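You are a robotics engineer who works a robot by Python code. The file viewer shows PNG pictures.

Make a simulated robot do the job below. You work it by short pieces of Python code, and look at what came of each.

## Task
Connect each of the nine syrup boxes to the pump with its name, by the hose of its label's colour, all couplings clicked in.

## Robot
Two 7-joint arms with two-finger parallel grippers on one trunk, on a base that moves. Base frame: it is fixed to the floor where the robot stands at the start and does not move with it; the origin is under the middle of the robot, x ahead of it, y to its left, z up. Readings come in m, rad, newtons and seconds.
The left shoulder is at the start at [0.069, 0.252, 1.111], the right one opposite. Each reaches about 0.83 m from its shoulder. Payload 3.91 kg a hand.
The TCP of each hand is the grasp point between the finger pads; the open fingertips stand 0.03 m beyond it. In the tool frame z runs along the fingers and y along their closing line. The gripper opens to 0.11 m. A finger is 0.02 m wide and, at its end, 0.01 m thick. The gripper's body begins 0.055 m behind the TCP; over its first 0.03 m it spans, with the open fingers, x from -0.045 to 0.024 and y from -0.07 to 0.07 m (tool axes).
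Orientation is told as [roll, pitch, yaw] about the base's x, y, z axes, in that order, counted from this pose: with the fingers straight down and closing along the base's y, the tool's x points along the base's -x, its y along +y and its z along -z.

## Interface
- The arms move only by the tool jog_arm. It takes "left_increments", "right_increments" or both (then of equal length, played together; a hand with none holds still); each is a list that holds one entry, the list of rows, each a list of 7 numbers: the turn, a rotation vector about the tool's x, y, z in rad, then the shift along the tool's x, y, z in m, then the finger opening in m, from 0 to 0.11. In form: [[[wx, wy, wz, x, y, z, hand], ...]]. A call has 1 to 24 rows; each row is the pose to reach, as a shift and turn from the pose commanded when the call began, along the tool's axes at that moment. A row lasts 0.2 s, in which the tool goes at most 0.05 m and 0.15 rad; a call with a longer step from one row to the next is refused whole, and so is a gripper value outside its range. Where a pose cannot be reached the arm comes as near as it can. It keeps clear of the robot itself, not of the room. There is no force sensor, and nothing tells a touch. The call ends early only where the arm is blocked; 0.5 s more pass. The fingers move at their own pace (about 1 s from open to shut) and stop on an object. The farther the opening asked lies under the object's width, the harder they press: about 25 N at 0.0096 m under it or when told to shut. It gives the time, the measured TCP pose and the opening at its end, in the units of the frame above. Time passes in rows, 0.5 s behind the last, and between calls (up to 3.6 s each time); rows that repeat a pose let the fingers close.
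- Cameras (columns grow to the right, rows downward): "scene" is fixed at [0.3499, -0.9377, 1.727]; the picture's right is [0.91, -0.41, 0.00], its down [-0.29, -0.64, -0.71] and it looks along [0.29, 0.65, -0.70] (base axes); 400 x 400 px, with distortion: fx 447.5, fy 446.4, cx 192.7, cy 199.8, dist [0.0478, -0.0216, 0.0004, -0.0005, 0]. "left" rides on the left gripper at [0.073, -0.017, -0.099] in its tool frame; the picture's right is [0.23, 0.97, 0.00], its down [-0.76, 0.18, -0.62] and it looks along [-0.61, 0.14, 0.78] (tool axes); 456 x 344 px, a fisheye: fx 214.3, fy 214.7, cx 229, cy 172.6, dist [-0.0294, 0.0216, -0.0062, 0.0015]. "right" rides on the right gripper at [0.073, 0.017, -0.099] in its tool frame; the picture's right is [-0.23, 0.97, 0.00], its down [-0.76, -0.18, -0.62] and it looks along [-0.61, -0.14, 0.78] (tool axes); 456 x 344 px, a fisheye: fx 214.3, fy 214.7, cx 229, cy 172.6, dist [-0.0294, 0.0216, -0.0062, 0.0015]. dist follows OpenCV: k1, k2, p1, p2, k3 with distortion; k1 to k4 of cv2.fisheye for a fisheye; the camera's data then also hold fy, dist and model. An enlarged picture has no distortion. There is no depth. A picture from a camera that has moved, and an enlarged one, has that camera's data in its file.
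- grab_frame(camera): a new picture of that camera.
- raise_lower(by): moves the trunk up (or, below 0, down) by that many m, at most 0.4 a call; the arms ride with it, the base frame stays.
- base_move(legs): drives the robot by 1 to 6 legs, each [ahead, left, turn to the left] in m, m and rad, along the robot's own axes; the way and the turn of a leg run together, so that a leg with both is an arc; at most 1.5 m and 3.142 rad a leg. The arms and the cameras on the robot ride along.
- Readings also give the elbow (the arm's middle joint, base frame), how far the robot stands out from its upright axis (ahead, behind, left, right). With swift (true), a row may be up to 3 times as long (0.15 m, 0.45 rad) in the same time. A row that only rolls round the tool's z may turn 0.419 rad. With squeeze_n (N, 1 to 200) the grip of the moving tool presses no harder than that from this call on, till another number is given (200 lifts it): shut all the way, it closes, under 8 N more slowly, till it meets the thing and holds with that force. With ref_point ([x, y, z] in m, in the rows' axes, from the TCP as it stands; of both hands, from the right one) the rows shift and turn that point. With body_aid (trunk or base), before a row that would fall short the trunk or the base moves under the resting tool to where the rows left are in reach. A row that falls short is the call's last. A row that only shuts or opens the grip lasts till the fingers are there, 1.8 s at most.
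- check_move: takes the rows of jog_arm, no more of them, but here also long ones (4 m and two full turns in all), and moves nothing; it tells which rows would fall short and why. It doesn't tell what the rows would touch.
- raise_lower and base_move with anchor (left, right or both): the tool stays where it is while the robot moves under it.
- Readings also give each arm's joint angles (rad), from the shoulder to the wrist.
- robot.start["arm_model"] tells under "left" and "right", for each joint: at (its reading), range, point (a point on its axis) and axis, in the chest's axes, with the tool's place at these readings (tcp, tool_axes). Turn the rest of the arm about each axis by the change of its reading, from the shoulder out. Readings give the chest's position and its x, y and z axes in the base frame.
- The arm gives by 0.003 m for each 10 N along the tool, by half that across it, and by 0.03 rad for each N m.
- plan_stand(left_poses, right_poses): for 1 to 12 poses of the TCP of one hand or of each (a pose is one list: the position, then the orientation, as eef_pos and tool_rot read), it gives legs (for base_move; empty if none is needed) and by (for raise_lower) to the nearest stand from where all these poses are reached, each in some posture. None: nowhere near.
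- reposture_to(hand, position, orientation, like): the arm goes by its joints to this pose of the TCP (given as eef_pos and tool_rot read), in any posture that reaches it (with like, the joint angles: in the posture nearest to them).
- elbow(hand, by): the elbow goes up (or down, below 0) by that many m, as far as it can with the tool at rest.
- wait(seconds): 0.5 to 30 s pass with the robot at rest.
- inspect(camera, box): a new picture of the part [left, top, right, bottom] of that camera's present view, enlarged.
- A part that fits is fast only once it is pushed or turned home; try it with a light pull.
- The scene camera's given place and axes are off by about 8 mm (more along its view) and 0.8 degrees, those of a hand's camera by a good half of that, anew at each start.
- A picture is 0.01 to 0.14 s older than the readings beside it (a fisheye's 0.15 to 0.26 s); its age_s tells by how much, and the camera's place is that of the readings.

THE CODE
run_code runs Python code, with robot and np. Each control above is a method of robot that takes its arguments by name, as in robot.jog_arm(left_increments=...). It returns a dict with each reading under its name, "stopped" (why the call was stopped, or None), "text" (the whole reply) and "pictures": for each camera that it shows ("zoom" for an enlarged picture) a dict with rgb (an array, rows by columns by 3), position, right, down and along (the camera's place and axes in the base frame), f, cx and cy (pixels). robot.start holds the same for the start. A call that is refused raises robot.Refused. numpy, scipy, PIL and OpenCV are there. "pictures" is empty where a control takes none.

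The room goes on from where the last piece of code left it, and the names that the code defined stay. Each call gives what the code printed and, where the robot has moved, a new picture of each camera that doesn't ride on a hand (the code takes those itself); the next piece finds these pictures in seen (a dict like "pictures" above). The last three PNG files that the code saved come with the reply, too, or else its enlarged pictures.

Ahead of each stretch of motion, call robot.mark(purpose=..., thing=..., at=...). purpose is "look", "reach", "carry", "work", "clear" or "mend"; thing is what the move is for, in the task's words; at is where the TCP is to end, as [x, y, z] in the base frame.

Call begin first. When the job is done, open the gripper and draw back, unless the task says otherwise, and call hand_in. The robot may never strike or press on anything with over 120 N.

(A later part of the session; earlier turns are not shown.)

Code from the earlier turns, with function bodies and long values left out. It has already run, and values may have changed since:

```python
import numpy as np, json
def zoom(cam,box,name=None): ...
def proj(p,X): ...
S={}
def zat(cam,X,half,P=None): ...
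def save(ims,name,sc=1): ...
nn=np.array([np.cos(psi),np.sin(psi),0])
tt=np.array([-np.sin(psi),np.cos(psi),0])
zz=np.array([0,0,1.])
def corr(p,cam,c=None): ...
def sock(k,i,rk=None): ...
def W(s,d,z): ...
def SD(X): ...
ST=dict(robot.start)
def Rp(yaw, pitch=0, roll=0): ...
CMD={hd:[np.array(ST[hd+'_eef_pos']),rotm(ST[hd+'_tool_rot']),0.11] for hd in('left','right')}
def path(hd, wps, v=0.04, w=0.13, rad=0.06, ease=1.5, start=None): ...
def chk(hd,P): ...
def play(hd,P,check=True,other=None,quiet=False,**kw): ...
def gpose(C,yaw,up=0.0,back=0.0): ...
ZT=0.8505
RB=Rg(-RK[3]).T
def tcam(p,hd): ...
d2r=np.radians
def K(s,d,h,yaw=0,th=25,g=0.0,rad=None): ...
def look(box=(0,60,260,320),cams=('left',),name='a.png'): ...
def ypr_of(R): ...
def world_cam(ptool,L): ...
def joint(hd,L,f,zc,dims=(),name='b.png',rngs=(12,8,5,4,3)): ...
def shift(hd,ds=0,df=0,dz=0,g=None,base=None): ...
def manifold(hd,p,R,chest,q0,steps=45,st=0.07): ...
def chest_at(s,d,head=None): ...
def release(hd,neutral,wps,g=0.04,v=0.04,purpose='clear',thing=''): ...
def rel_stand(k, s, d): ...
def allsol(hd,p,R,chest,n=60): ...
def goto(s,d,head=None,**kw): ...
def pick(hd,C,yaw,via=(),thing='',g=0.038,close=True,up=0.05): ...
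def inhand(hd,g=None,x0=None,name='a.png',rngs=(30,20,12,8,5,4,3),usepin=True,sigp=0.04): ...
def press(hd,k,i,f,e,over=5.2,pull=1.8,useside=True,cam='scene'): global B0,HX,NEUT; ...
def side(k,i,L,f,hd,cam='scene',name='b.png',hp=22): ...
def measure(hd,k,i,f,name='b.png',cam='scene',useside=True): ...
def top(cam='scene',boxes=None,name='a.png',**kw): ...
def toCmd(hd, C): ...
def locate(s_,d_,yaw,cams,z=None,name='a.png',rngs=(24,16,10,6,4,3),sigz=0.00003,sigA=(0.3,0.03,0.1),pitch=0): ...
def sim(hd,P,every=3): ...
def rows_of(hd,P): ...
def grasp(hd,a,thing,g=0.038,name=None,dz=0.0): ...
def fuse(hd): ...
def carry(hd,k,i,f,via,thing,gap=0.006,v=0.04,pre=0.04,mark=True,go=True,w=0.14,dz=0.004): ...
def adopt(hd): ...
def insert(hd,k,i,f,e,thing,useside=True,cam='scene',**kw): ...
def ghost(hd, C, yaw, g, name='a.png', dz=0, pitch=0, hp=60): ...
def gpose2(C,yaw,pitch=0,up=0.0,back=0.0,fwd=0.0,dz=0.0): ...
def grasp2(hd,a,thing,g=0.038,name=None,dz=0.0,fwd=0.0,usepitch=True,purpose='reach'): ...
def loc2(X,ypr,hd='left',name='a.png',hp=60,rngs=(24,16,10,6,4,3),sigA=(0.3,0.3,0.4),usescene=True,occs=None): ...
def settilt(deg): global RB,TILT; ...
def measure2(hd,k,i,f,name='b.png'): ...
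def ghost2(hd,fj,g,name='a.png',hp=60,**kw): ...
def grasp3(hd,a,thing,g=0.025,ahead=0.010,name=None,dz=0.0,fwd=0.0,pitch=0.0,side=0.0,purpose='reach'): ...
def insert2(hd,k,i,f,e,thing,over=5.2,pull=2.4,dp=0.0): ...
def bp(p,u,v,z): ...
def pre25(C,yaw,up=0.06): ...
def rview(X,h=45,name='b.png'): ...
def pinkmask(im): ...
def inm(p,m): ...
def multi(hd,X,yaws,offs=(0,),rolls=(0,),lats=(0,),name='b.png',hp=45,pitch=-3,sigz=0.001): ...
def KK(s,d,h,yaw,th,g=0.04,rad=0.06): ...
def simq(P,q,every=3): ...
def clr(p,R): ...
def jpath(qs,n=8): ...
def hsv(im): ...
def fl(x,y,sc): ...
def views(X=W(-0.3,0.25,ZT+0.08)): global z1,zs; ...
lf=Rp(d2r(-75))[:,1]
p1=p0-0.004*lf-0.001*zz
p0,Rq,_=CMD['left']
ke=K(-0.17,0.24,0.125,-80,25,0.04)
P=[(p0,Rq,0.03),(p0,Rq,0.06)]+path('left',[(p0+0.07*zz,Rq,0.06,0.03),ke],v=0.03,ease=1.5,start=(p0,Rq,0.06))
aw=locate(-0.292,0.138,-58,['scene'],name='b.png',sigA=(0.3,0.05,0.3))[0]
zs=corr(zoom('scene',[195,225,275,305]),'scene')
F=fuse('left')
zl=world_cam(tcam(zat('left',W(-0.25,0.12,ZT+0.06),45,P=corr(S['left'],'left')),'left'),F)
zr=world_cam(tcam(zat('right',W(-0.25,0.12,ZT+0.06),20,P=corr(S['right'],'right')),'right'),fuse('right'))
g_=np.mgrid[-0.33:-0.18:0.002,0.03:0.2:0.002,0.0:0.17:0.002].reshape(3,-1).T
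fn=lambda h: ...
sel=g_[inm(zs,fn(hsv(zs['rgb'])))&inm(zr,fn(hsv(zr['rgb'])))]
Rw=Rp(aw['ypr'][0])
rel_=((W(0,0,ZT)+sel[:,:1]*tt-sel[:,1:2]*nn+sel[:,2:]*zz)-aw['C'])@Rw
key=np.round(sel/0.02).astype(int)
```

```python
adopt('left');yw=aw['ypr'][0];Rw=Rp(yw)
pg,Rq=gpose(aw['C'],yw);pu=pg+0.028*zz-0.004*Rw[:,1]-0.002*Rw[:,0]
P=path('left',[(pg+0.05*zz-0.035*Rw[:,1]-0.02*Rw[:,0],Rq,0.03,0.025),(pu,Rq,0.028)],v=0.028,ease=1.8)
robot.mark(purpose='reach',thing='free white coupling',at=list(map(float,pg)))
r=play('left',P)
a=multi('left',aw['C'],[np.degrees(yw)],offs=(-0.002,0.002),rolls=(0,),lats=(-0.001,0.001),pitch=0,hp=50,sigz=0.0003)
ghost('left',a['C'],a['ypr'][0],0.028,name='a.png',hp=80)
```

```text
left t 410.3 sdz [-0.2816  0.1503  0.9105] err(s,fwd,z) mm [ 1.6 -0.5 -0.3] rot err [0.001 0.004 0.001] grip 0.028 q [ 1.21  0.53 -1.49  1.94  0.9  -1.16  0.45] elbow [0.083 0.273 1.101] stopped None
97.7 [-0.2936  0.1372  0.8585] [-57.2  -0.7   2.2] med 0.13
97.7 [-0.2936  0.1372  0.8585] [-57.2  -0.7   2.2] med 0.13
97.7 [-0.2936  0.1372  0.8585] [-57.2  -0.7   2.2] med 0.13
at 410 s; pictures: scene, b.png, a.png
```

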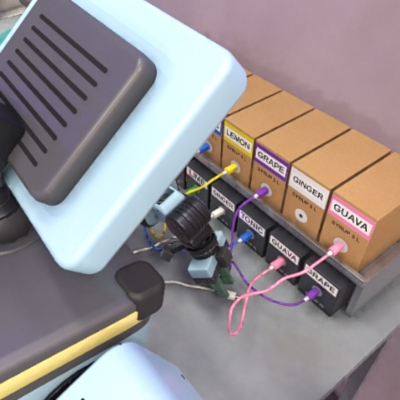

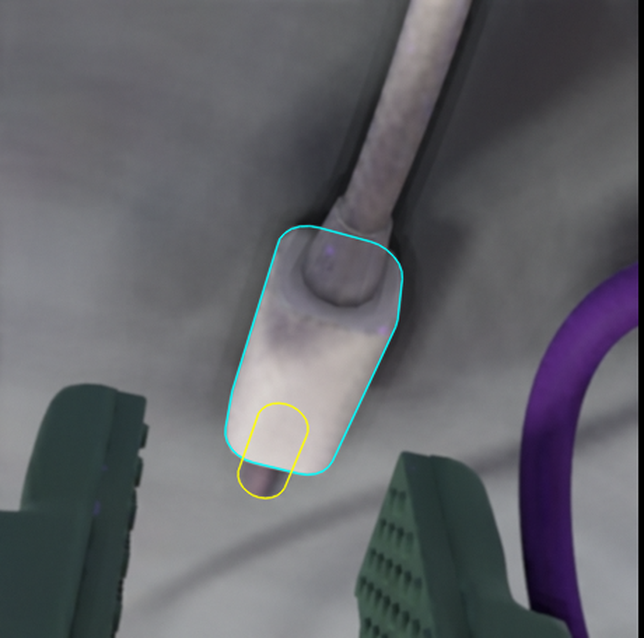

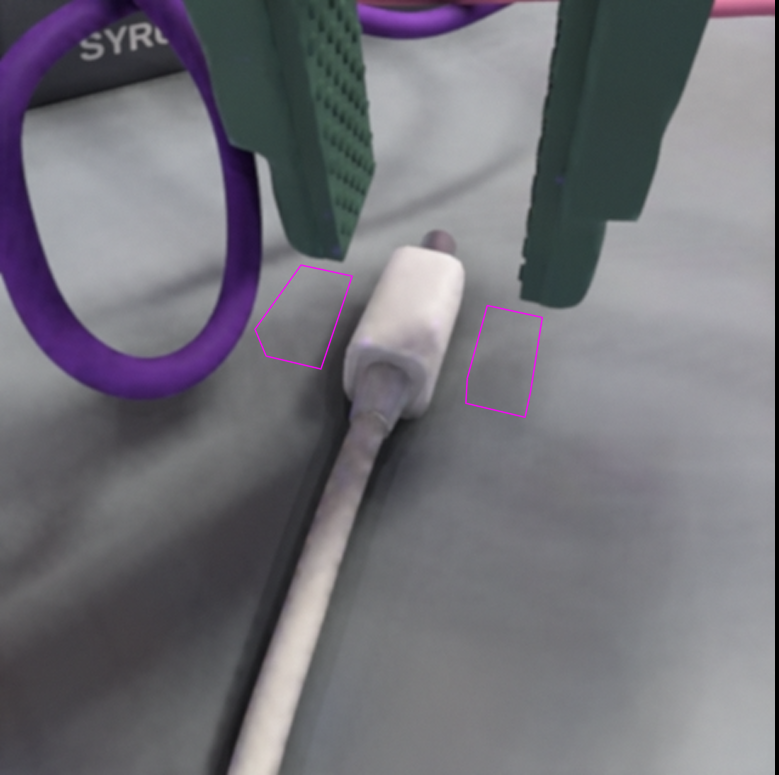

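```python
f=grasp('left',a,'free white coupling',g=0.028,name='c.png',dz=-0.0003)
ok=0.0138<ST['left_grip_width']<0.0165 and f['med']<0.7 and (RB.T@f['C'])[2]>-0.0268
if ok:
    via=[K(-0.275,0.185,0.07,-52,rad=0.03),K(-0.295,0.165,0.19,-18,rad=0.05),K(-0.316,0.10,0.215,-2,rad=0.035)]
    r=carry('left','b',7,f,via,'white coupling to GINGER box',v=0.03)
    if r is not None and ST['left_grip_width']>0.013: f,L,e=measure('left','b',7,f,useside=False)
look((110,140,360,390),cams=('left',),name='a.png')
```

```text
left t 411.8 sdz [-0.2821  0.1432  0.8833] err(s,fwd,z) mm [1.  0.7 0.8] rot err [ 0.     0.004 -0.002] grip 0.0152 q [ 1.17  0.51 -1.51  1.87  0.87 -1.1   0.4 ] elbow [0.078 0.279 1.089] stopped None
in hand: centre(fwd,left,up) [ 12.65  -0.17 -24.64] ypr [ 0.6 -0.   1.4] tip [ 41.95   0.14 -24.66] med 0.32 n 111
15 rows
left t 414.9 sdz [-0.3174  0.0117  1.0555] err(s,fwd,z) mm [0.3 1.4 1.3] rot err [0.003 0.005 0.   ] grip 0.0151 q [ 1.48  0.15 -1.3   1.48  0.88 -1.63  1.21] elbow [-0.041  0.21   1.177] stopped None
cam-derived err (s,fwd,z) [-0.1   0.63  0.8 ] [0.0039 0.0034 0.0018]
in hand: centre(fwd,left,up) [ 13.01  -0.14 -24.94] ypr [0.3 0.3 1.9] tip [ 42.31   0.02 -24.78] med 0.41 n 112
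hand-only tip rel [ 1.05 -5.38 -0.18] depth_eq -5.7 tool ypr [ 0.03 -0.07  0.21] ex [ 1.5 -0.7  0.2 -0.7 -1.8 -0.4] [('p', 5, 43), ('p', 6, 67), ('p', 7, 66), ('p', 8, 61), ('b', 5, 73), ('b', 6, 71), ('b', 7, 18), ('b', 7, 11), ('b', 8, 69)]
TIP REL [ 1.05 -5.38 -0.18]
at 415 s; pictures: scene, c.png, b.png, a.png
```

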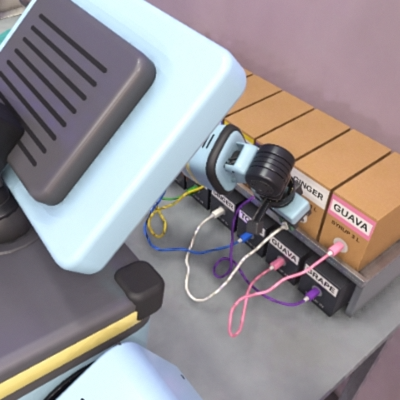

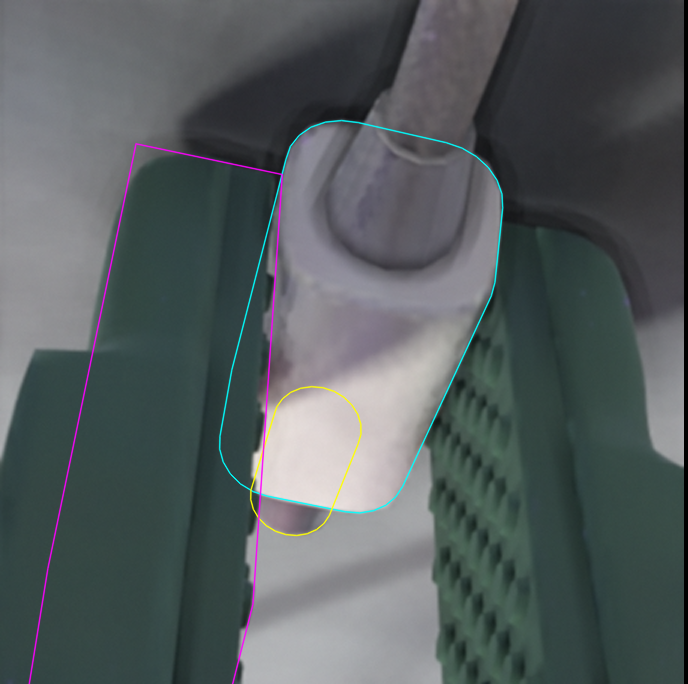

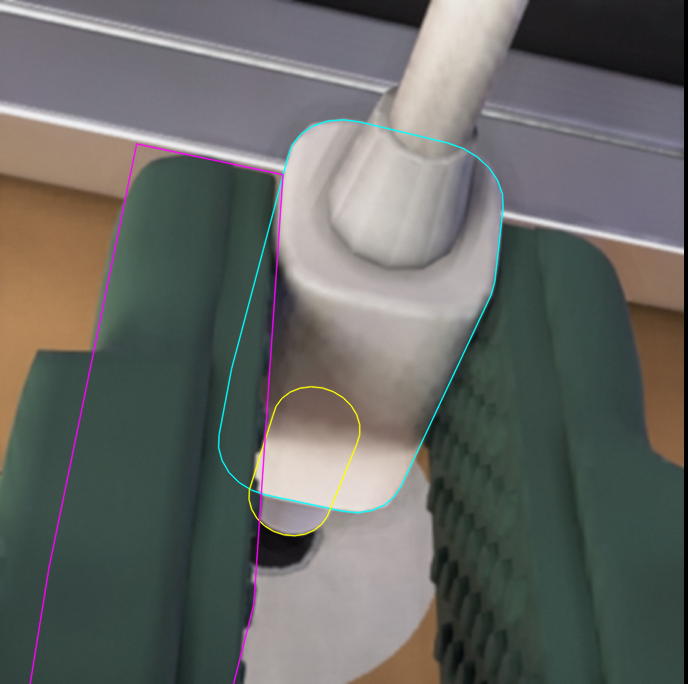

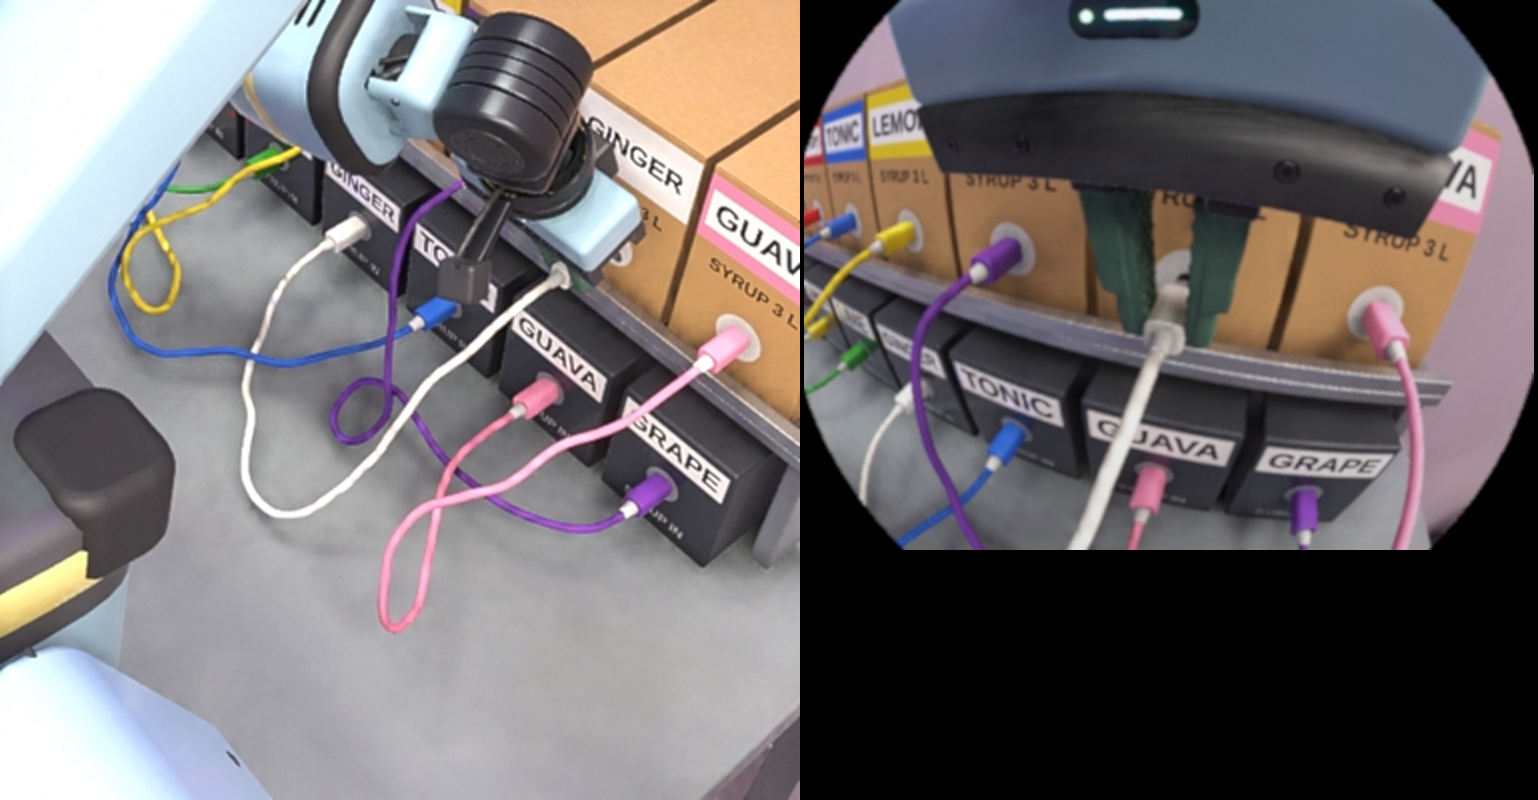

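```python
f,L,e=insert2('left','b',7,f,e,'white coupling into GINGER box')
print(f,e)
```

```text
in hand: centre(fwd,left,up) [ 12.67  -0.2  -24.73] ypr [0.2 0.2 2. ] tip [ 41.97  -0.08 -24.62] med 0.52 n 112
hand-only tip rel [ 0.03  3.49 -0.03] depth_eq 3.4 tool ypr [-0.05 -0.24  0.19] ex [ 3.3 -1.7 -0.5 -0.9 -1.8 -0.6] [('p', 6, 67), ('p', 7, 64), ('p', 8, 62), ('b', 5, 73), ('b', 6, 71), ('b', 7, 15), ('b', 8, 71)]
TIP REL [ 0.03  3.49 -0.03]
left t 418.3 sdz [-0.3187 -0.0076  1.0549] err(s,fwd,z) mm [0.  2.1 0.3] rot err [ 0.001  0.004 -0.001] grip 0.0151 q [ 1.49  0.12 -1.29  1.38  0.88 -1.59  1.15] elbow [-0.046  0.21   1.175] stopped None
in hand: centre(fwd,left,up) [ 13.33  -0.07 -25.23] ypr [0.1 1.2 0.9] tip [ 42.62  -0.   -24.61] med 0.29 n 112
hand-only tip rel [ 0.1  15.44 -0.03] depth_eq 15.4 tool ypr [ 0.06 -0.32  0.23] ex [ 2.5  0.2 -0.6  3.4 -0.9  1. ] [('p', 6, 66), ('p', 7, 68), ('p', 8, 60), ('b', 5, 74), ('b', 6, 71), ('b', 7, 13), ('b', 8, 71)]
TIP REL [ 0.1  15.44 -0.03]
PULL: hand advanced 11.3, commanded 7.3 -> held back by 4.1 mm
{'C': array([-0.0014, -0.0001,  0.0285]), 'ypr': array([0.0022, 0.0212, 0.0149]), 'R': array([[-0.9151, -0.004 , -0.4033],
       [ 0.0022,  0.9999, -0.015 ],
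       [ 0.4033, -0.0146, -0.9149]]), 'D': {'L': 0.0302, 'Wd': 0.016, 'H': 0.016, 'r': 0.0047, 'pl': 0.0142, 'pr': 0.0038, 'b': 0.0006}, 'med': 0.2853645941664551, 'n': 112, 'tip': array([-0.0282, -0.    ,  0.0403]), 'im': array([[[153, 124, 100],
        [154, 124, 101],
        [154, 125, 102],
        ...,
        [ 64,  63,  67],
        [ 65,  64,  68],
        [ 65,  64,  69]],

       [[153, 124, 100],
        [153, 124, 101],
        [154, 125, 102],
        ...,
        [ 70,  68,  73],
        [ 71,  69,  74],
        [ 71,  70,  75]],

       [[153, 124, 100],
        [153, 124, 100],
        [153, 125, 101],
        ...,
        [ 81,  77,  84],
        [ 82,  78,  84],
        [ 82,  80,  85]],

       ...,

       [[ 46,  62,  58],
        [ 47,  63,  59],
        [ 48,  64,  60],
        ...,
        [ 52,  71,  66],
        [ 54,  71,  66],
        [ 55,  72,  67]],

       [[ 47,  62,  59],
        [ 48,  63,  60],
        [ 48,  64,  60],
        ...,
        [ 52,  71,  66],
        [ 53,  71,  67],
        [ 54,  72,  68]],

       [[ 48,  63,  60],
        [ 48,  63,  60],
        [ 48,  63,  60],
        ...,
        [ 52,  71,  67],
        [ 53,  71,  68],
        [ 53,  71,  68]]], shape=(684, 684, 3), dtype=uint8), 'p': {'position': array([ 0.0731, -0.0168, -0.0958]), 'right': array([ 0.2288,  0.9735, -0.0055]), 'down': array([-0.7587,  0.1748, -0.6275]), 'along': array([-0.6099,  0.1477,  0.7786]), 'f': 1231.3, 'cx': 246.4, 'cy': 376.6, 'age_s': 0.183, 'rgb': array([[[153, 124, 100],
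        [154, 125, 102],
        [154, 126, 102],
        ...,
        [ 63,  63,  67],
        [ 65,  64,  68],
        [ 66,  65,  70]],

       [[153, 124, 100],
        [153, 125, 101],
        [153, 125, 101],
        ...,
        [ 76,  74,  80],
        [ 78,  75,  81],
        [ 79,  77,  82]],

       [[153, 124,  99],
        [153, 125, 101],
        [153, 125, 101],
        ...,
        [ 93,  87,  96],
        [ 92,  86,  94],
        [ 92,  87,  95]],

       ...,

       [[ 48,  63,  60],
        [ 48,  63,  59],
        [ 48,  63,  59],
        ...,
        [ 52,  71,  66],
        [ 53,  71,  66],
        [ 54,  72,  66]],

       [[ 46,  62,  58],
        [ 48,  64,  60],
        [ 47,  62,  58],
        ...,
        [ 53,  72,  67],
        [ 52,  71,  66],
        [ 55,  72,  67]],

       [[ 48,  63,  60],
        [ 48,  63,  60],
        [ 47,  63,  59],
        ...,
        [ 51,  71,  66],
        [ 52,  71,  67],
        [ 53,  71,  68]]], shape=(456, 456, 3), dtype=uint8), 'lab': array([[[37.904 ,  7.7575, 17.2658],
        [38.0131,  7.6028, 17.2131],
        [38.0615,  7.3579, 17.3621],
        ...,
        [20.0522,  1.9068, -3.0858],
        [20.5013,  1.8165, -2.7946],
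        [20.7629,  1.8398, -2.7808]],

       [[37.894 ,  7.6832, 17.369 ],
        [37.9767,  7.5299, 17.2794],
        [38.0257,  7.3483, 17.3358],
        ...,
        [22.3865,  2.8333, -3.5464],
        [22.7183,  2.644 , -3.22  ],
        [22.9283,  2.5568, -3.1164]],

       [[37.9082,  7.5986, 17.463 ],
        [37.9559,  7.423 , 17.344 ],
        [38.0053,  7.2815, 17.2999],
        ...,
        [25.4121,  4.1024, -4.186 ],
        [25.5627,  3.9023, -3.8852],
        [25.6748,  3.7713, -3.7514]],

       ...,

       [[17.6234, -7.1354,  0.2631],
        [17.6158, -7.1602,  0.3853],
        [17.596 , -7.1773,  0.4605],
        ...,
        [19.8554, -8.4841,  0.6493],
        [19.9279, -8.419 ,  0.6876],
        [20.0171, -8.3702,  0.757 ]],

       [[17.5597, -7.0837,  0.1566],
        [17.5836, -7.1313,  0.2755],
        [17.5545, -7.2363,  0.4686],
        ...,
        [19.8744, -8.5789,  0.6038],
        [19.9535, -8.4023,  0.5172],
        [20.033 , -8.2058,  0.5016]],

       [[17.5727, -6.9804,  0.0358],
        [17.5805, -7.0731,  0.1609],
        [17.5181, -7.2641,  0.4433],
        ...,
        [19.8591, -8.669 ,  0.5517],
        [19.9236, -8.3844,  0.2671],
        [19.9841, -8.0838,  0.0933]]], shape=(456, 456, 3), dtype=float32)}} [ 0.1  15.44 -0.03]
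at 418 s; pictures: scene, b.png
```

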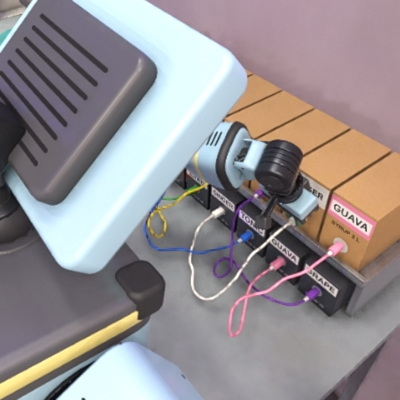

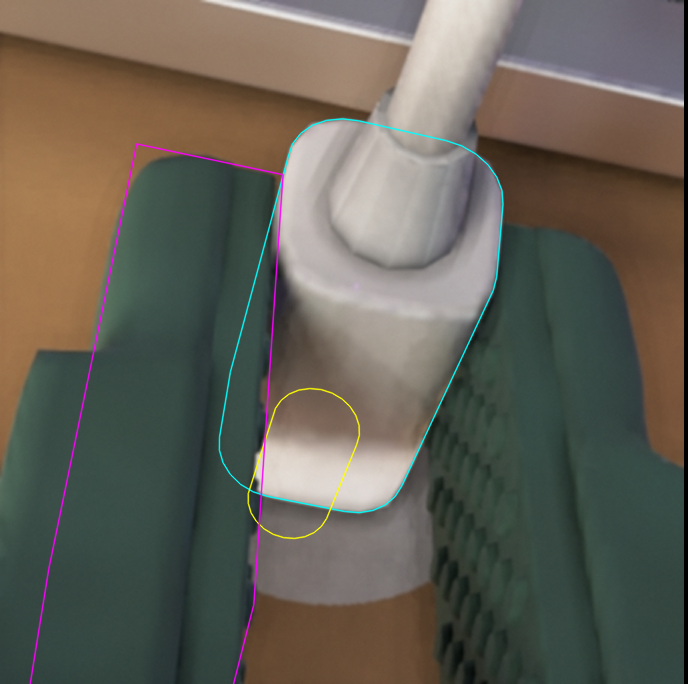

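```python
adopt('left');NEUT=shift('left',df=2.0)
print(SD(NEUT[0]), NEUT[0][2]-ZT)
wps=[K(-0.26,0.10,0.30,0,25,0.06,0.06),K(0.03,0.16,0.31,15,25,0.11)]
p,R,_=NEUT;g=0.038
up=(p+0.035*zz-0.012*(R@RB[:,0]),R,g,0.025)
P=[(p,R,0.028),(p,R,g)]+path('left',[up]+wps,v=0.04,start=(p,R,g))
print(len(P));print(chk('left',P));sim('left',P,2)
for x in P: print(SD(x[0]).round(3),round(x[0][2]-ZT,3),round(x[2],3))
```

```text
ring-localized, shift [ 0.2  1.5 -0.3]
[-0.3176 -0.0098  1.0544] 0.2038605017212951
15
every row is in reach
0 [ 1.49  0.12 -1.29  1.38  0.87 -1.59  1.15] 0.0 wrist [-0.32  0.07  1.23]
2 [ 1.5   0.13 -1.28  1.4   0.89 -1.61  1.16] 0.0 wrist [-0.32  0.07  1.24]
4 [ 1.54  0.23 -1.22  1.68  0.96 -1.78  1.27] 0.0 wrist [-0.29  0.12  1.29]
6 [ 1.54  0.37 -1.14  1.95  1.06 -1.92  1.37] 0.0 wrist [-0.25  0.18  1.32]
8 [ 1.51  0.57 -1.07  2.12  1.13 -1.96  1.4 ] 0.0 wrist [-0.18  0.2   1.33]
10 [ 1.46  0.8  -0.98  2.24  1.19 -1.94  1.37] 0.0 wrist [-0.11  0.21  1.33]
12 [ 1.4   1.04 -0.89  2.3   1.25 -1.88  1.28] 0.0 wrist [-0.04  0.23  1.33]
14 [ 1.36  1.22 -0.84  2.31  1.29 -1.8   1.2 ] 0.0 wrist [0.01 0.24 1.33]
[-0.318 -0.01   1.054] 0.204 0.028
[-0.318 -0.01   1.054] 0.204 0.038
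[-0.318 -0.006  1.067] 0.216 0.038
[-0.31   0.015  1.097] 0.247 0.041
[-0.293  0.045  1.116] 0.265 0.048
[-0.273  0.073  1.133] 0.283 0.054
[-0.245  0.096  1.146] 0.296 0.062
[-0.21   0.11   1.152] 0.302 0.069
[-0.172  0.118  1.154] 0.303 0.075
[-0.134  0.126  1.155] 0.304 0.082
[-0.096  0.134  1.156] 0.306 0.088
[-0.058  0.142  1.157] 0.307 0.095
[-0.02   0.15   1.159] 0.308 0.101
[0.017 0.157 1.16 ] 0.31 0.108
[0.03 0.16 1.16] 0.31 0.11
at 418 s; pictures: scene, 2066_zoom.png, 2067_zoom.png, 2068_zoom.png
```

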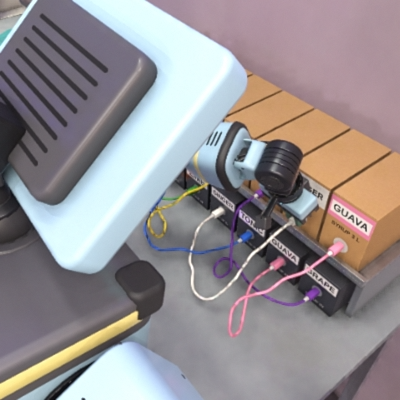

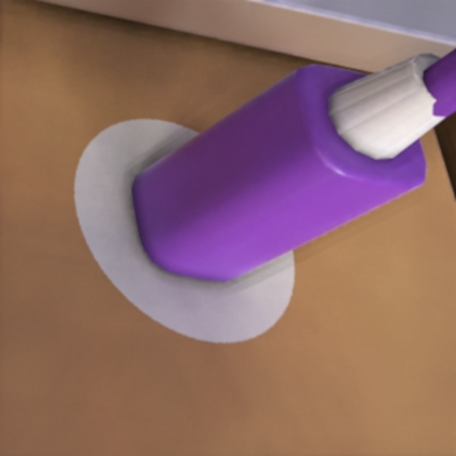

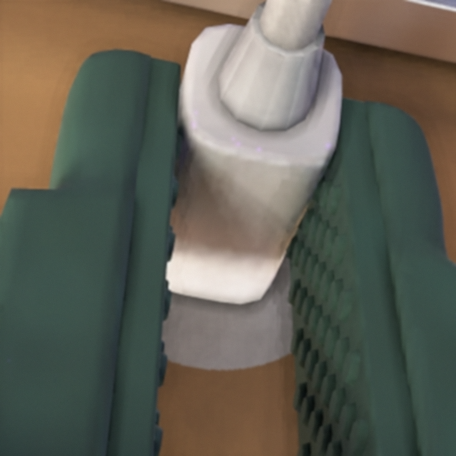

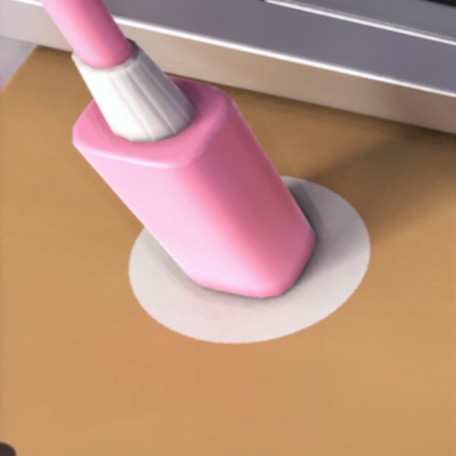

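```python
r=release('left',NEUT,wps,g=0.038,purpose='clear',thing='white coupling on GINGER box')
for cam in ('left','right','scene'):
    S[cam]=robot.grab_frame(camera=cam)['pictures'][cam]
from PIL import Image
Image.fromarray(S['left']['rgb'][::-1,::-1].copy()).resize((456*2,344*2),Image.LANCZOS).save('fl.png')
Image.fromarray(S['right']['rgb'][::-1,::-1].copy()).resize((456*2,344*2),Image.LANCZOS).save('fr.png')
```

```text
left t 421.9 sdz [0.0281 0.1629 1.1633] err(s,fwd,z) mm [-1.9 -2.9  2.8] rot err [-0.004  0.001  0.001] grip 0.1075 q [ 1.7   1.28 -1.23  2.31  1.36 -1.68  1.24] elbow [0.25  0.41  1.258] stopped None
at 422 s; pictures: scene, fl.png, fr.png
```

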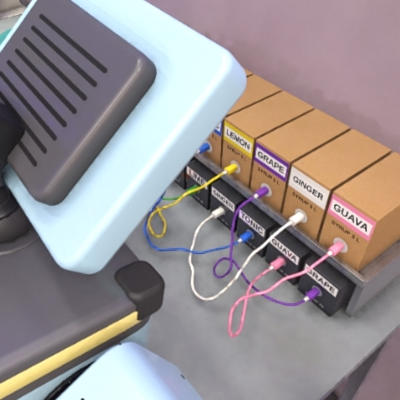

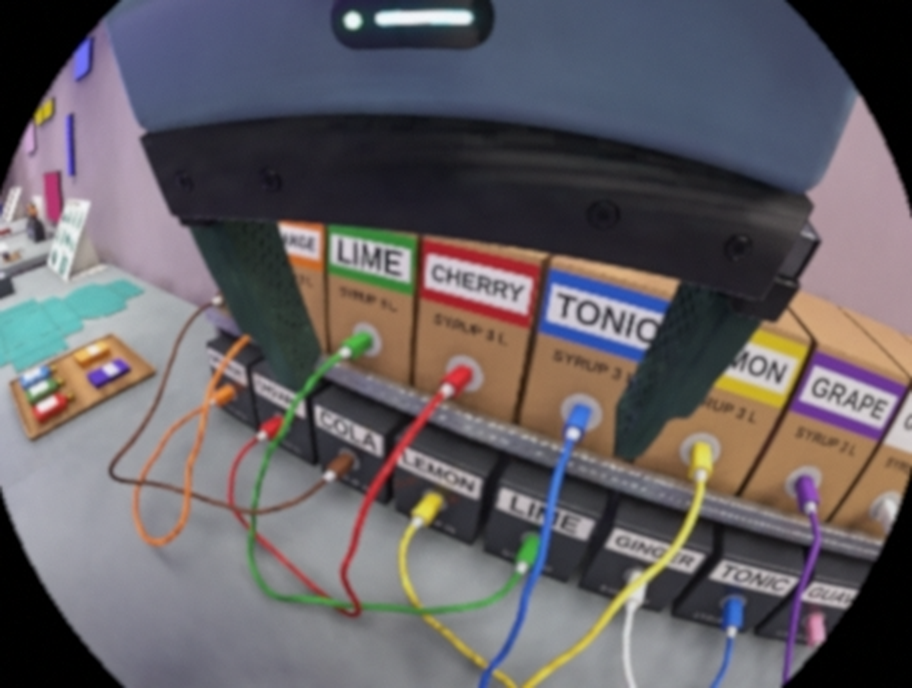

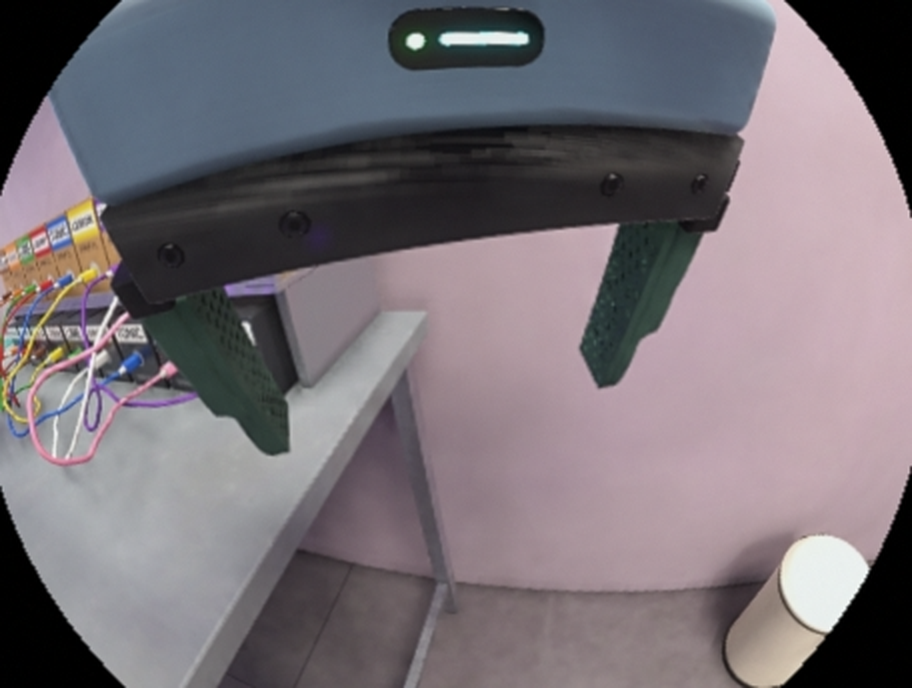

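```python
ims=[]
for k in 'bp':
    for i in range(0,7):
        try:
            z=zat('left',sock(k,i)-0.02*nn,0.045,P=corr(S['left'],'left'))
            im=z['rgb'] if isinstance(z,dict) else z
            ims.append(np.array(Image.fromarray(im[::-1,::-1].copy()).resize((260,260),Image.LANCZOS)))
        except Exception as ex:
            print(k,i,ex);ims.append(np.zeros((260,260,3),np.uint8))
G=np.vstack([np.hstack(ims[0:4]),np.hstack(ims[7:11])]);Image.fromarray(G).save('g1.png')
G=np.vstack([np.hstack(ims[4:7]),np.hstack(ims[11:14])]);Image.fromarray(G).save('g2.png')
```

```text
b 0 the box must be [left, top, right, bottom]
b 1 the box must be [left, top, right, bottom]
b 2 the box must be [left, top, right, bottom]
b 3 the box must be [left, top, right, bottom]
b 4 the box must be [left, top, right, bottom]
b 5 the box must be [left, top, right, bottom]
b 6 the box must be [left, top, right, bottom]
p 0 the box must be [left, top, right, bottom]
p 1 the box must be [left, top, right, bottom]
p 2 the box must be [left, top, right, bottom]
p 3 the box must be [left, top, right, bottom]
p 4 the box must be [left, top, right, bottom]
p 5 the box must be [left, top, right, bottom]
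p 6 the box must be [left, top, right, bottom]
at 422 s; pictures: g1.png, g2.png
```

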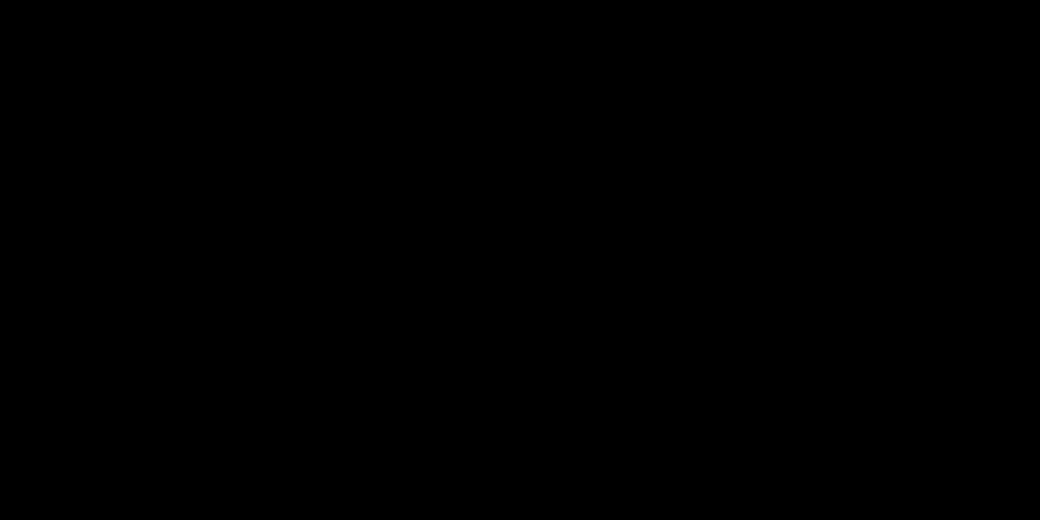

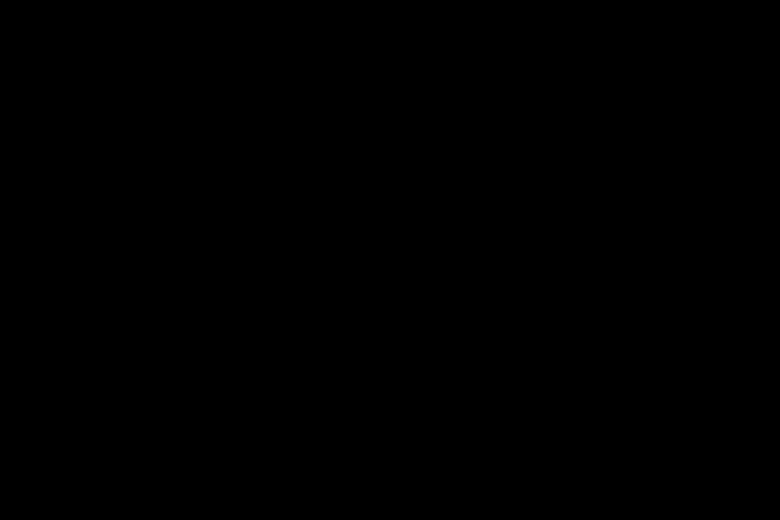

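```python
def tile(cam,k,i,half,flip=True,sz=300):
    z=zat(cam,sock(k,i)-0.015*nn,half,P=corr(S[cam],cam))
    im=z['rgb'] if isinstance(z,dict) else z
    if flip: im=im[::-1,::-1]
    return np.array(Image.fromarray(im.copy()).resize((sz,sz),Image.LANCZOS))
T={(k,i):tile('left',k,i,24) for k in 'bp' for i in range(8)}
Image.fromarray(np.vstack([np.hstack([T[k,i] for i in range(0,4)]) for k in 'bp'])).save('g1.png')
Image.fromarray(np.vstack([np.hstack([T[k,i] for i in range(4,8)]) for k in 'bp'])).save('g2.png')
T2={(k,i):tile('scene',k,i,22,False) for k in 'bp' for i in range(5,9)}
Image.fromarray(np.vstack([np.hstack([T2[k,i] for i in range(5,9)]) for k in 'bp'])).save('g3.png')
```

```text
at 422 s; pictures: g1.png, g2.png, g3.png
```

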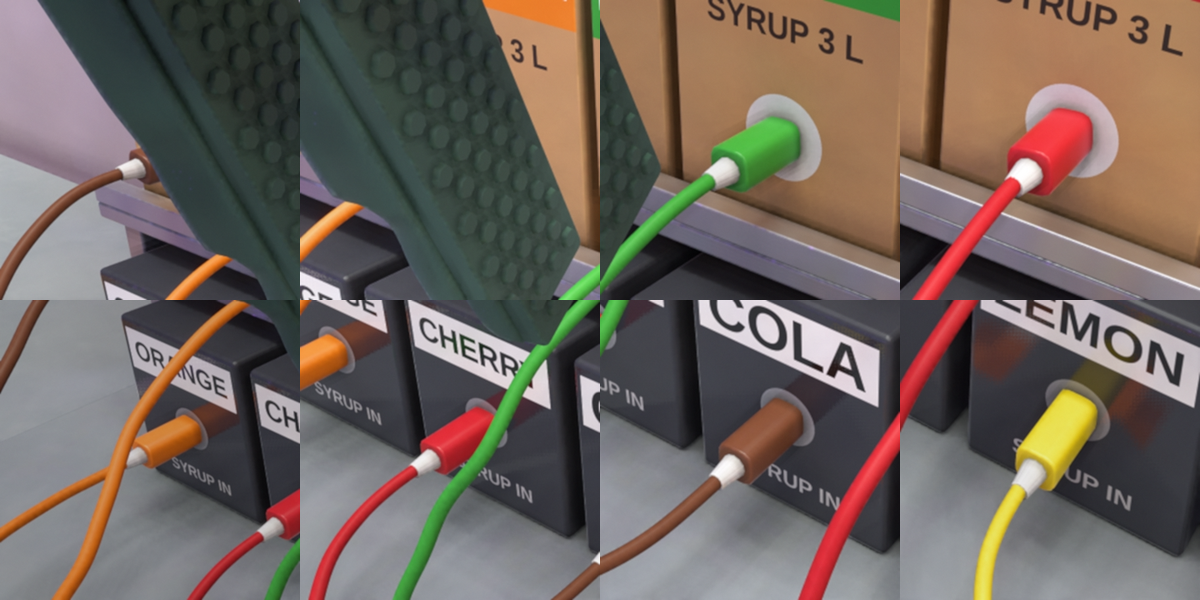

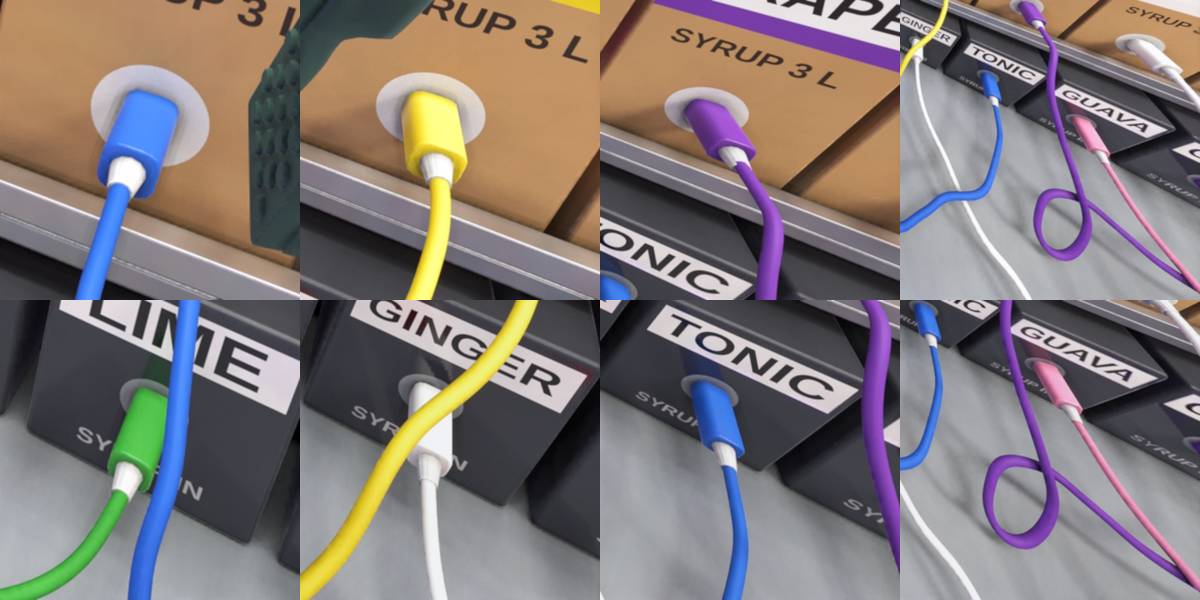

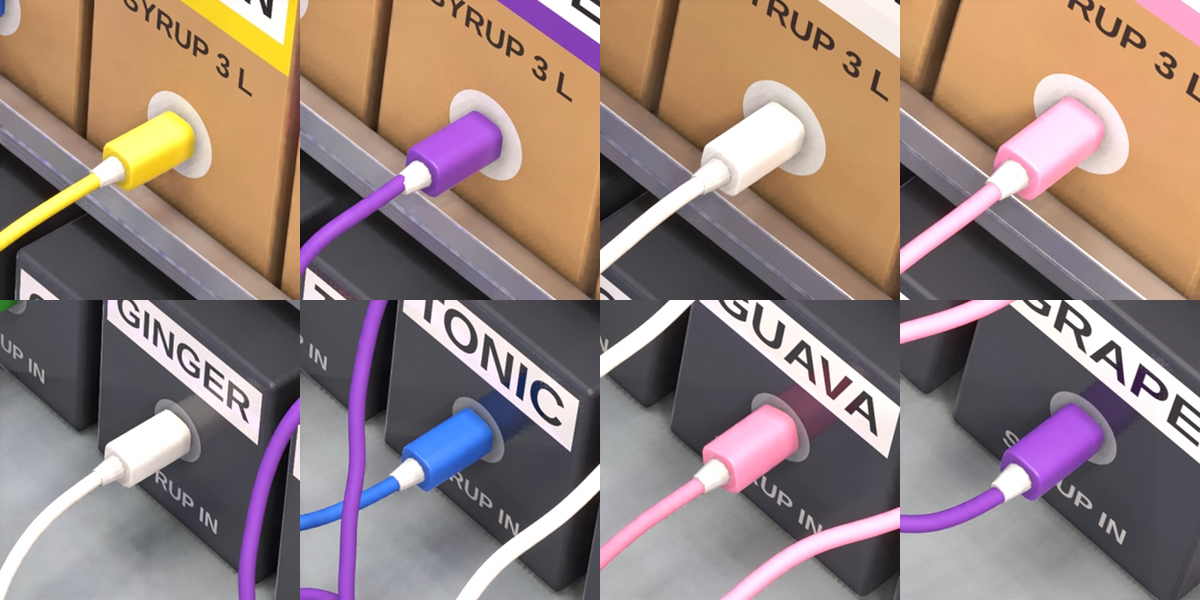

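```python
P_=corr(S['right'],'right')
for k,i in (('b',0),('b',1),('b',2),('b',4)): print(k,i,proj(P_,sock(k,i)))
ims=[]
for box in ([420,170,456,206],[432,186,456,210],[400,150,456,230]):
    z=zoom('right',box);im=z['rgb'] if isinstance(z,dict) else z
    print(im.shape)
    ims.append(np.array(Image.fromarray(im[::-1,::-1].copy()).resize((int(im.shape[1]*700/im.shape[0]),700),Image.LANCZOS)))
for n,im in enumerate(ims): Image.fromarray(im).save(f'h{n}.png')
```

```text
b 0 [450.7363 196.958 ]
b 1 [445.2997 198.5223]
b 2 [438.8305 200.3354]
b 4 [421.4141 204.9595]
(456, 456, 3)
(456, 456, 3)
(456, 456, 3)
at 422 s; pictures: h0.png, h1.png, h2.png
```

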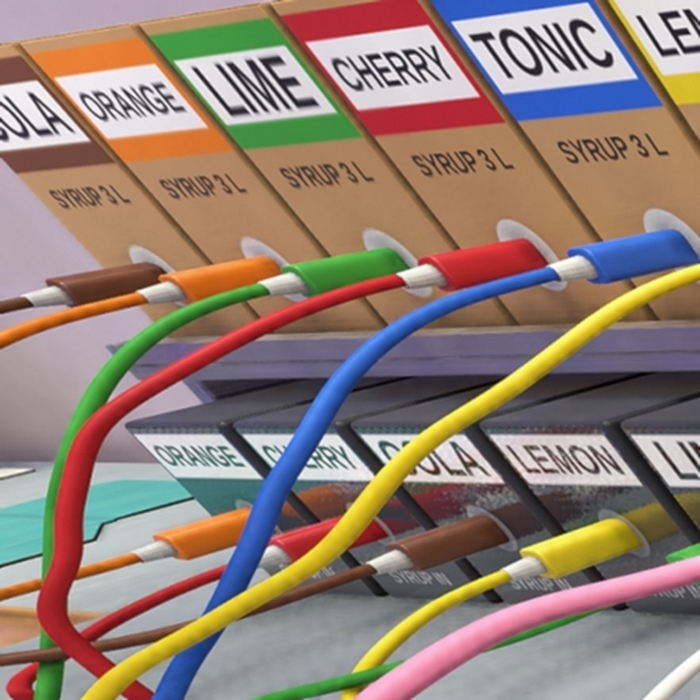

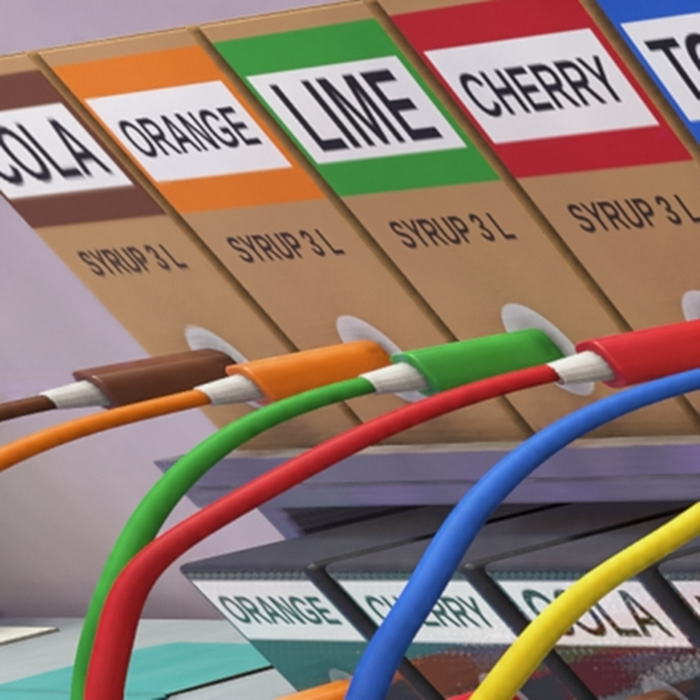

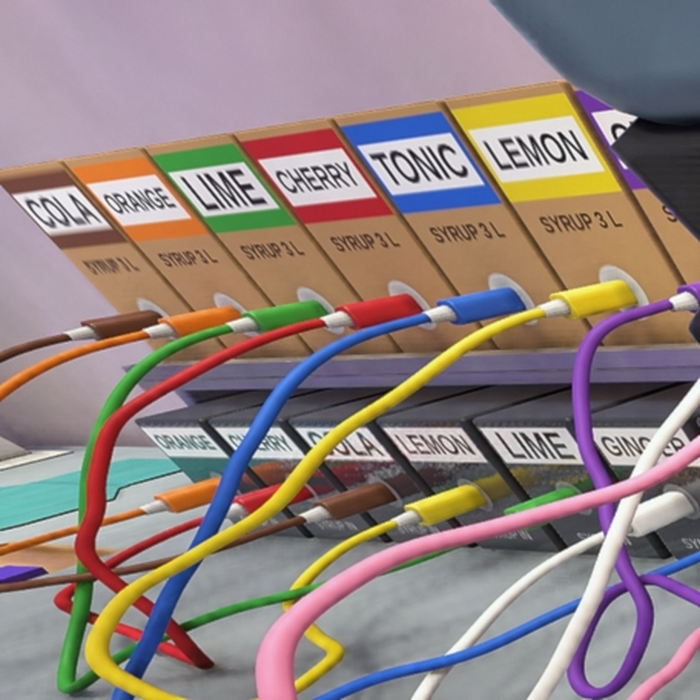

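Request:
hand_in()

```text
Handed in.
```

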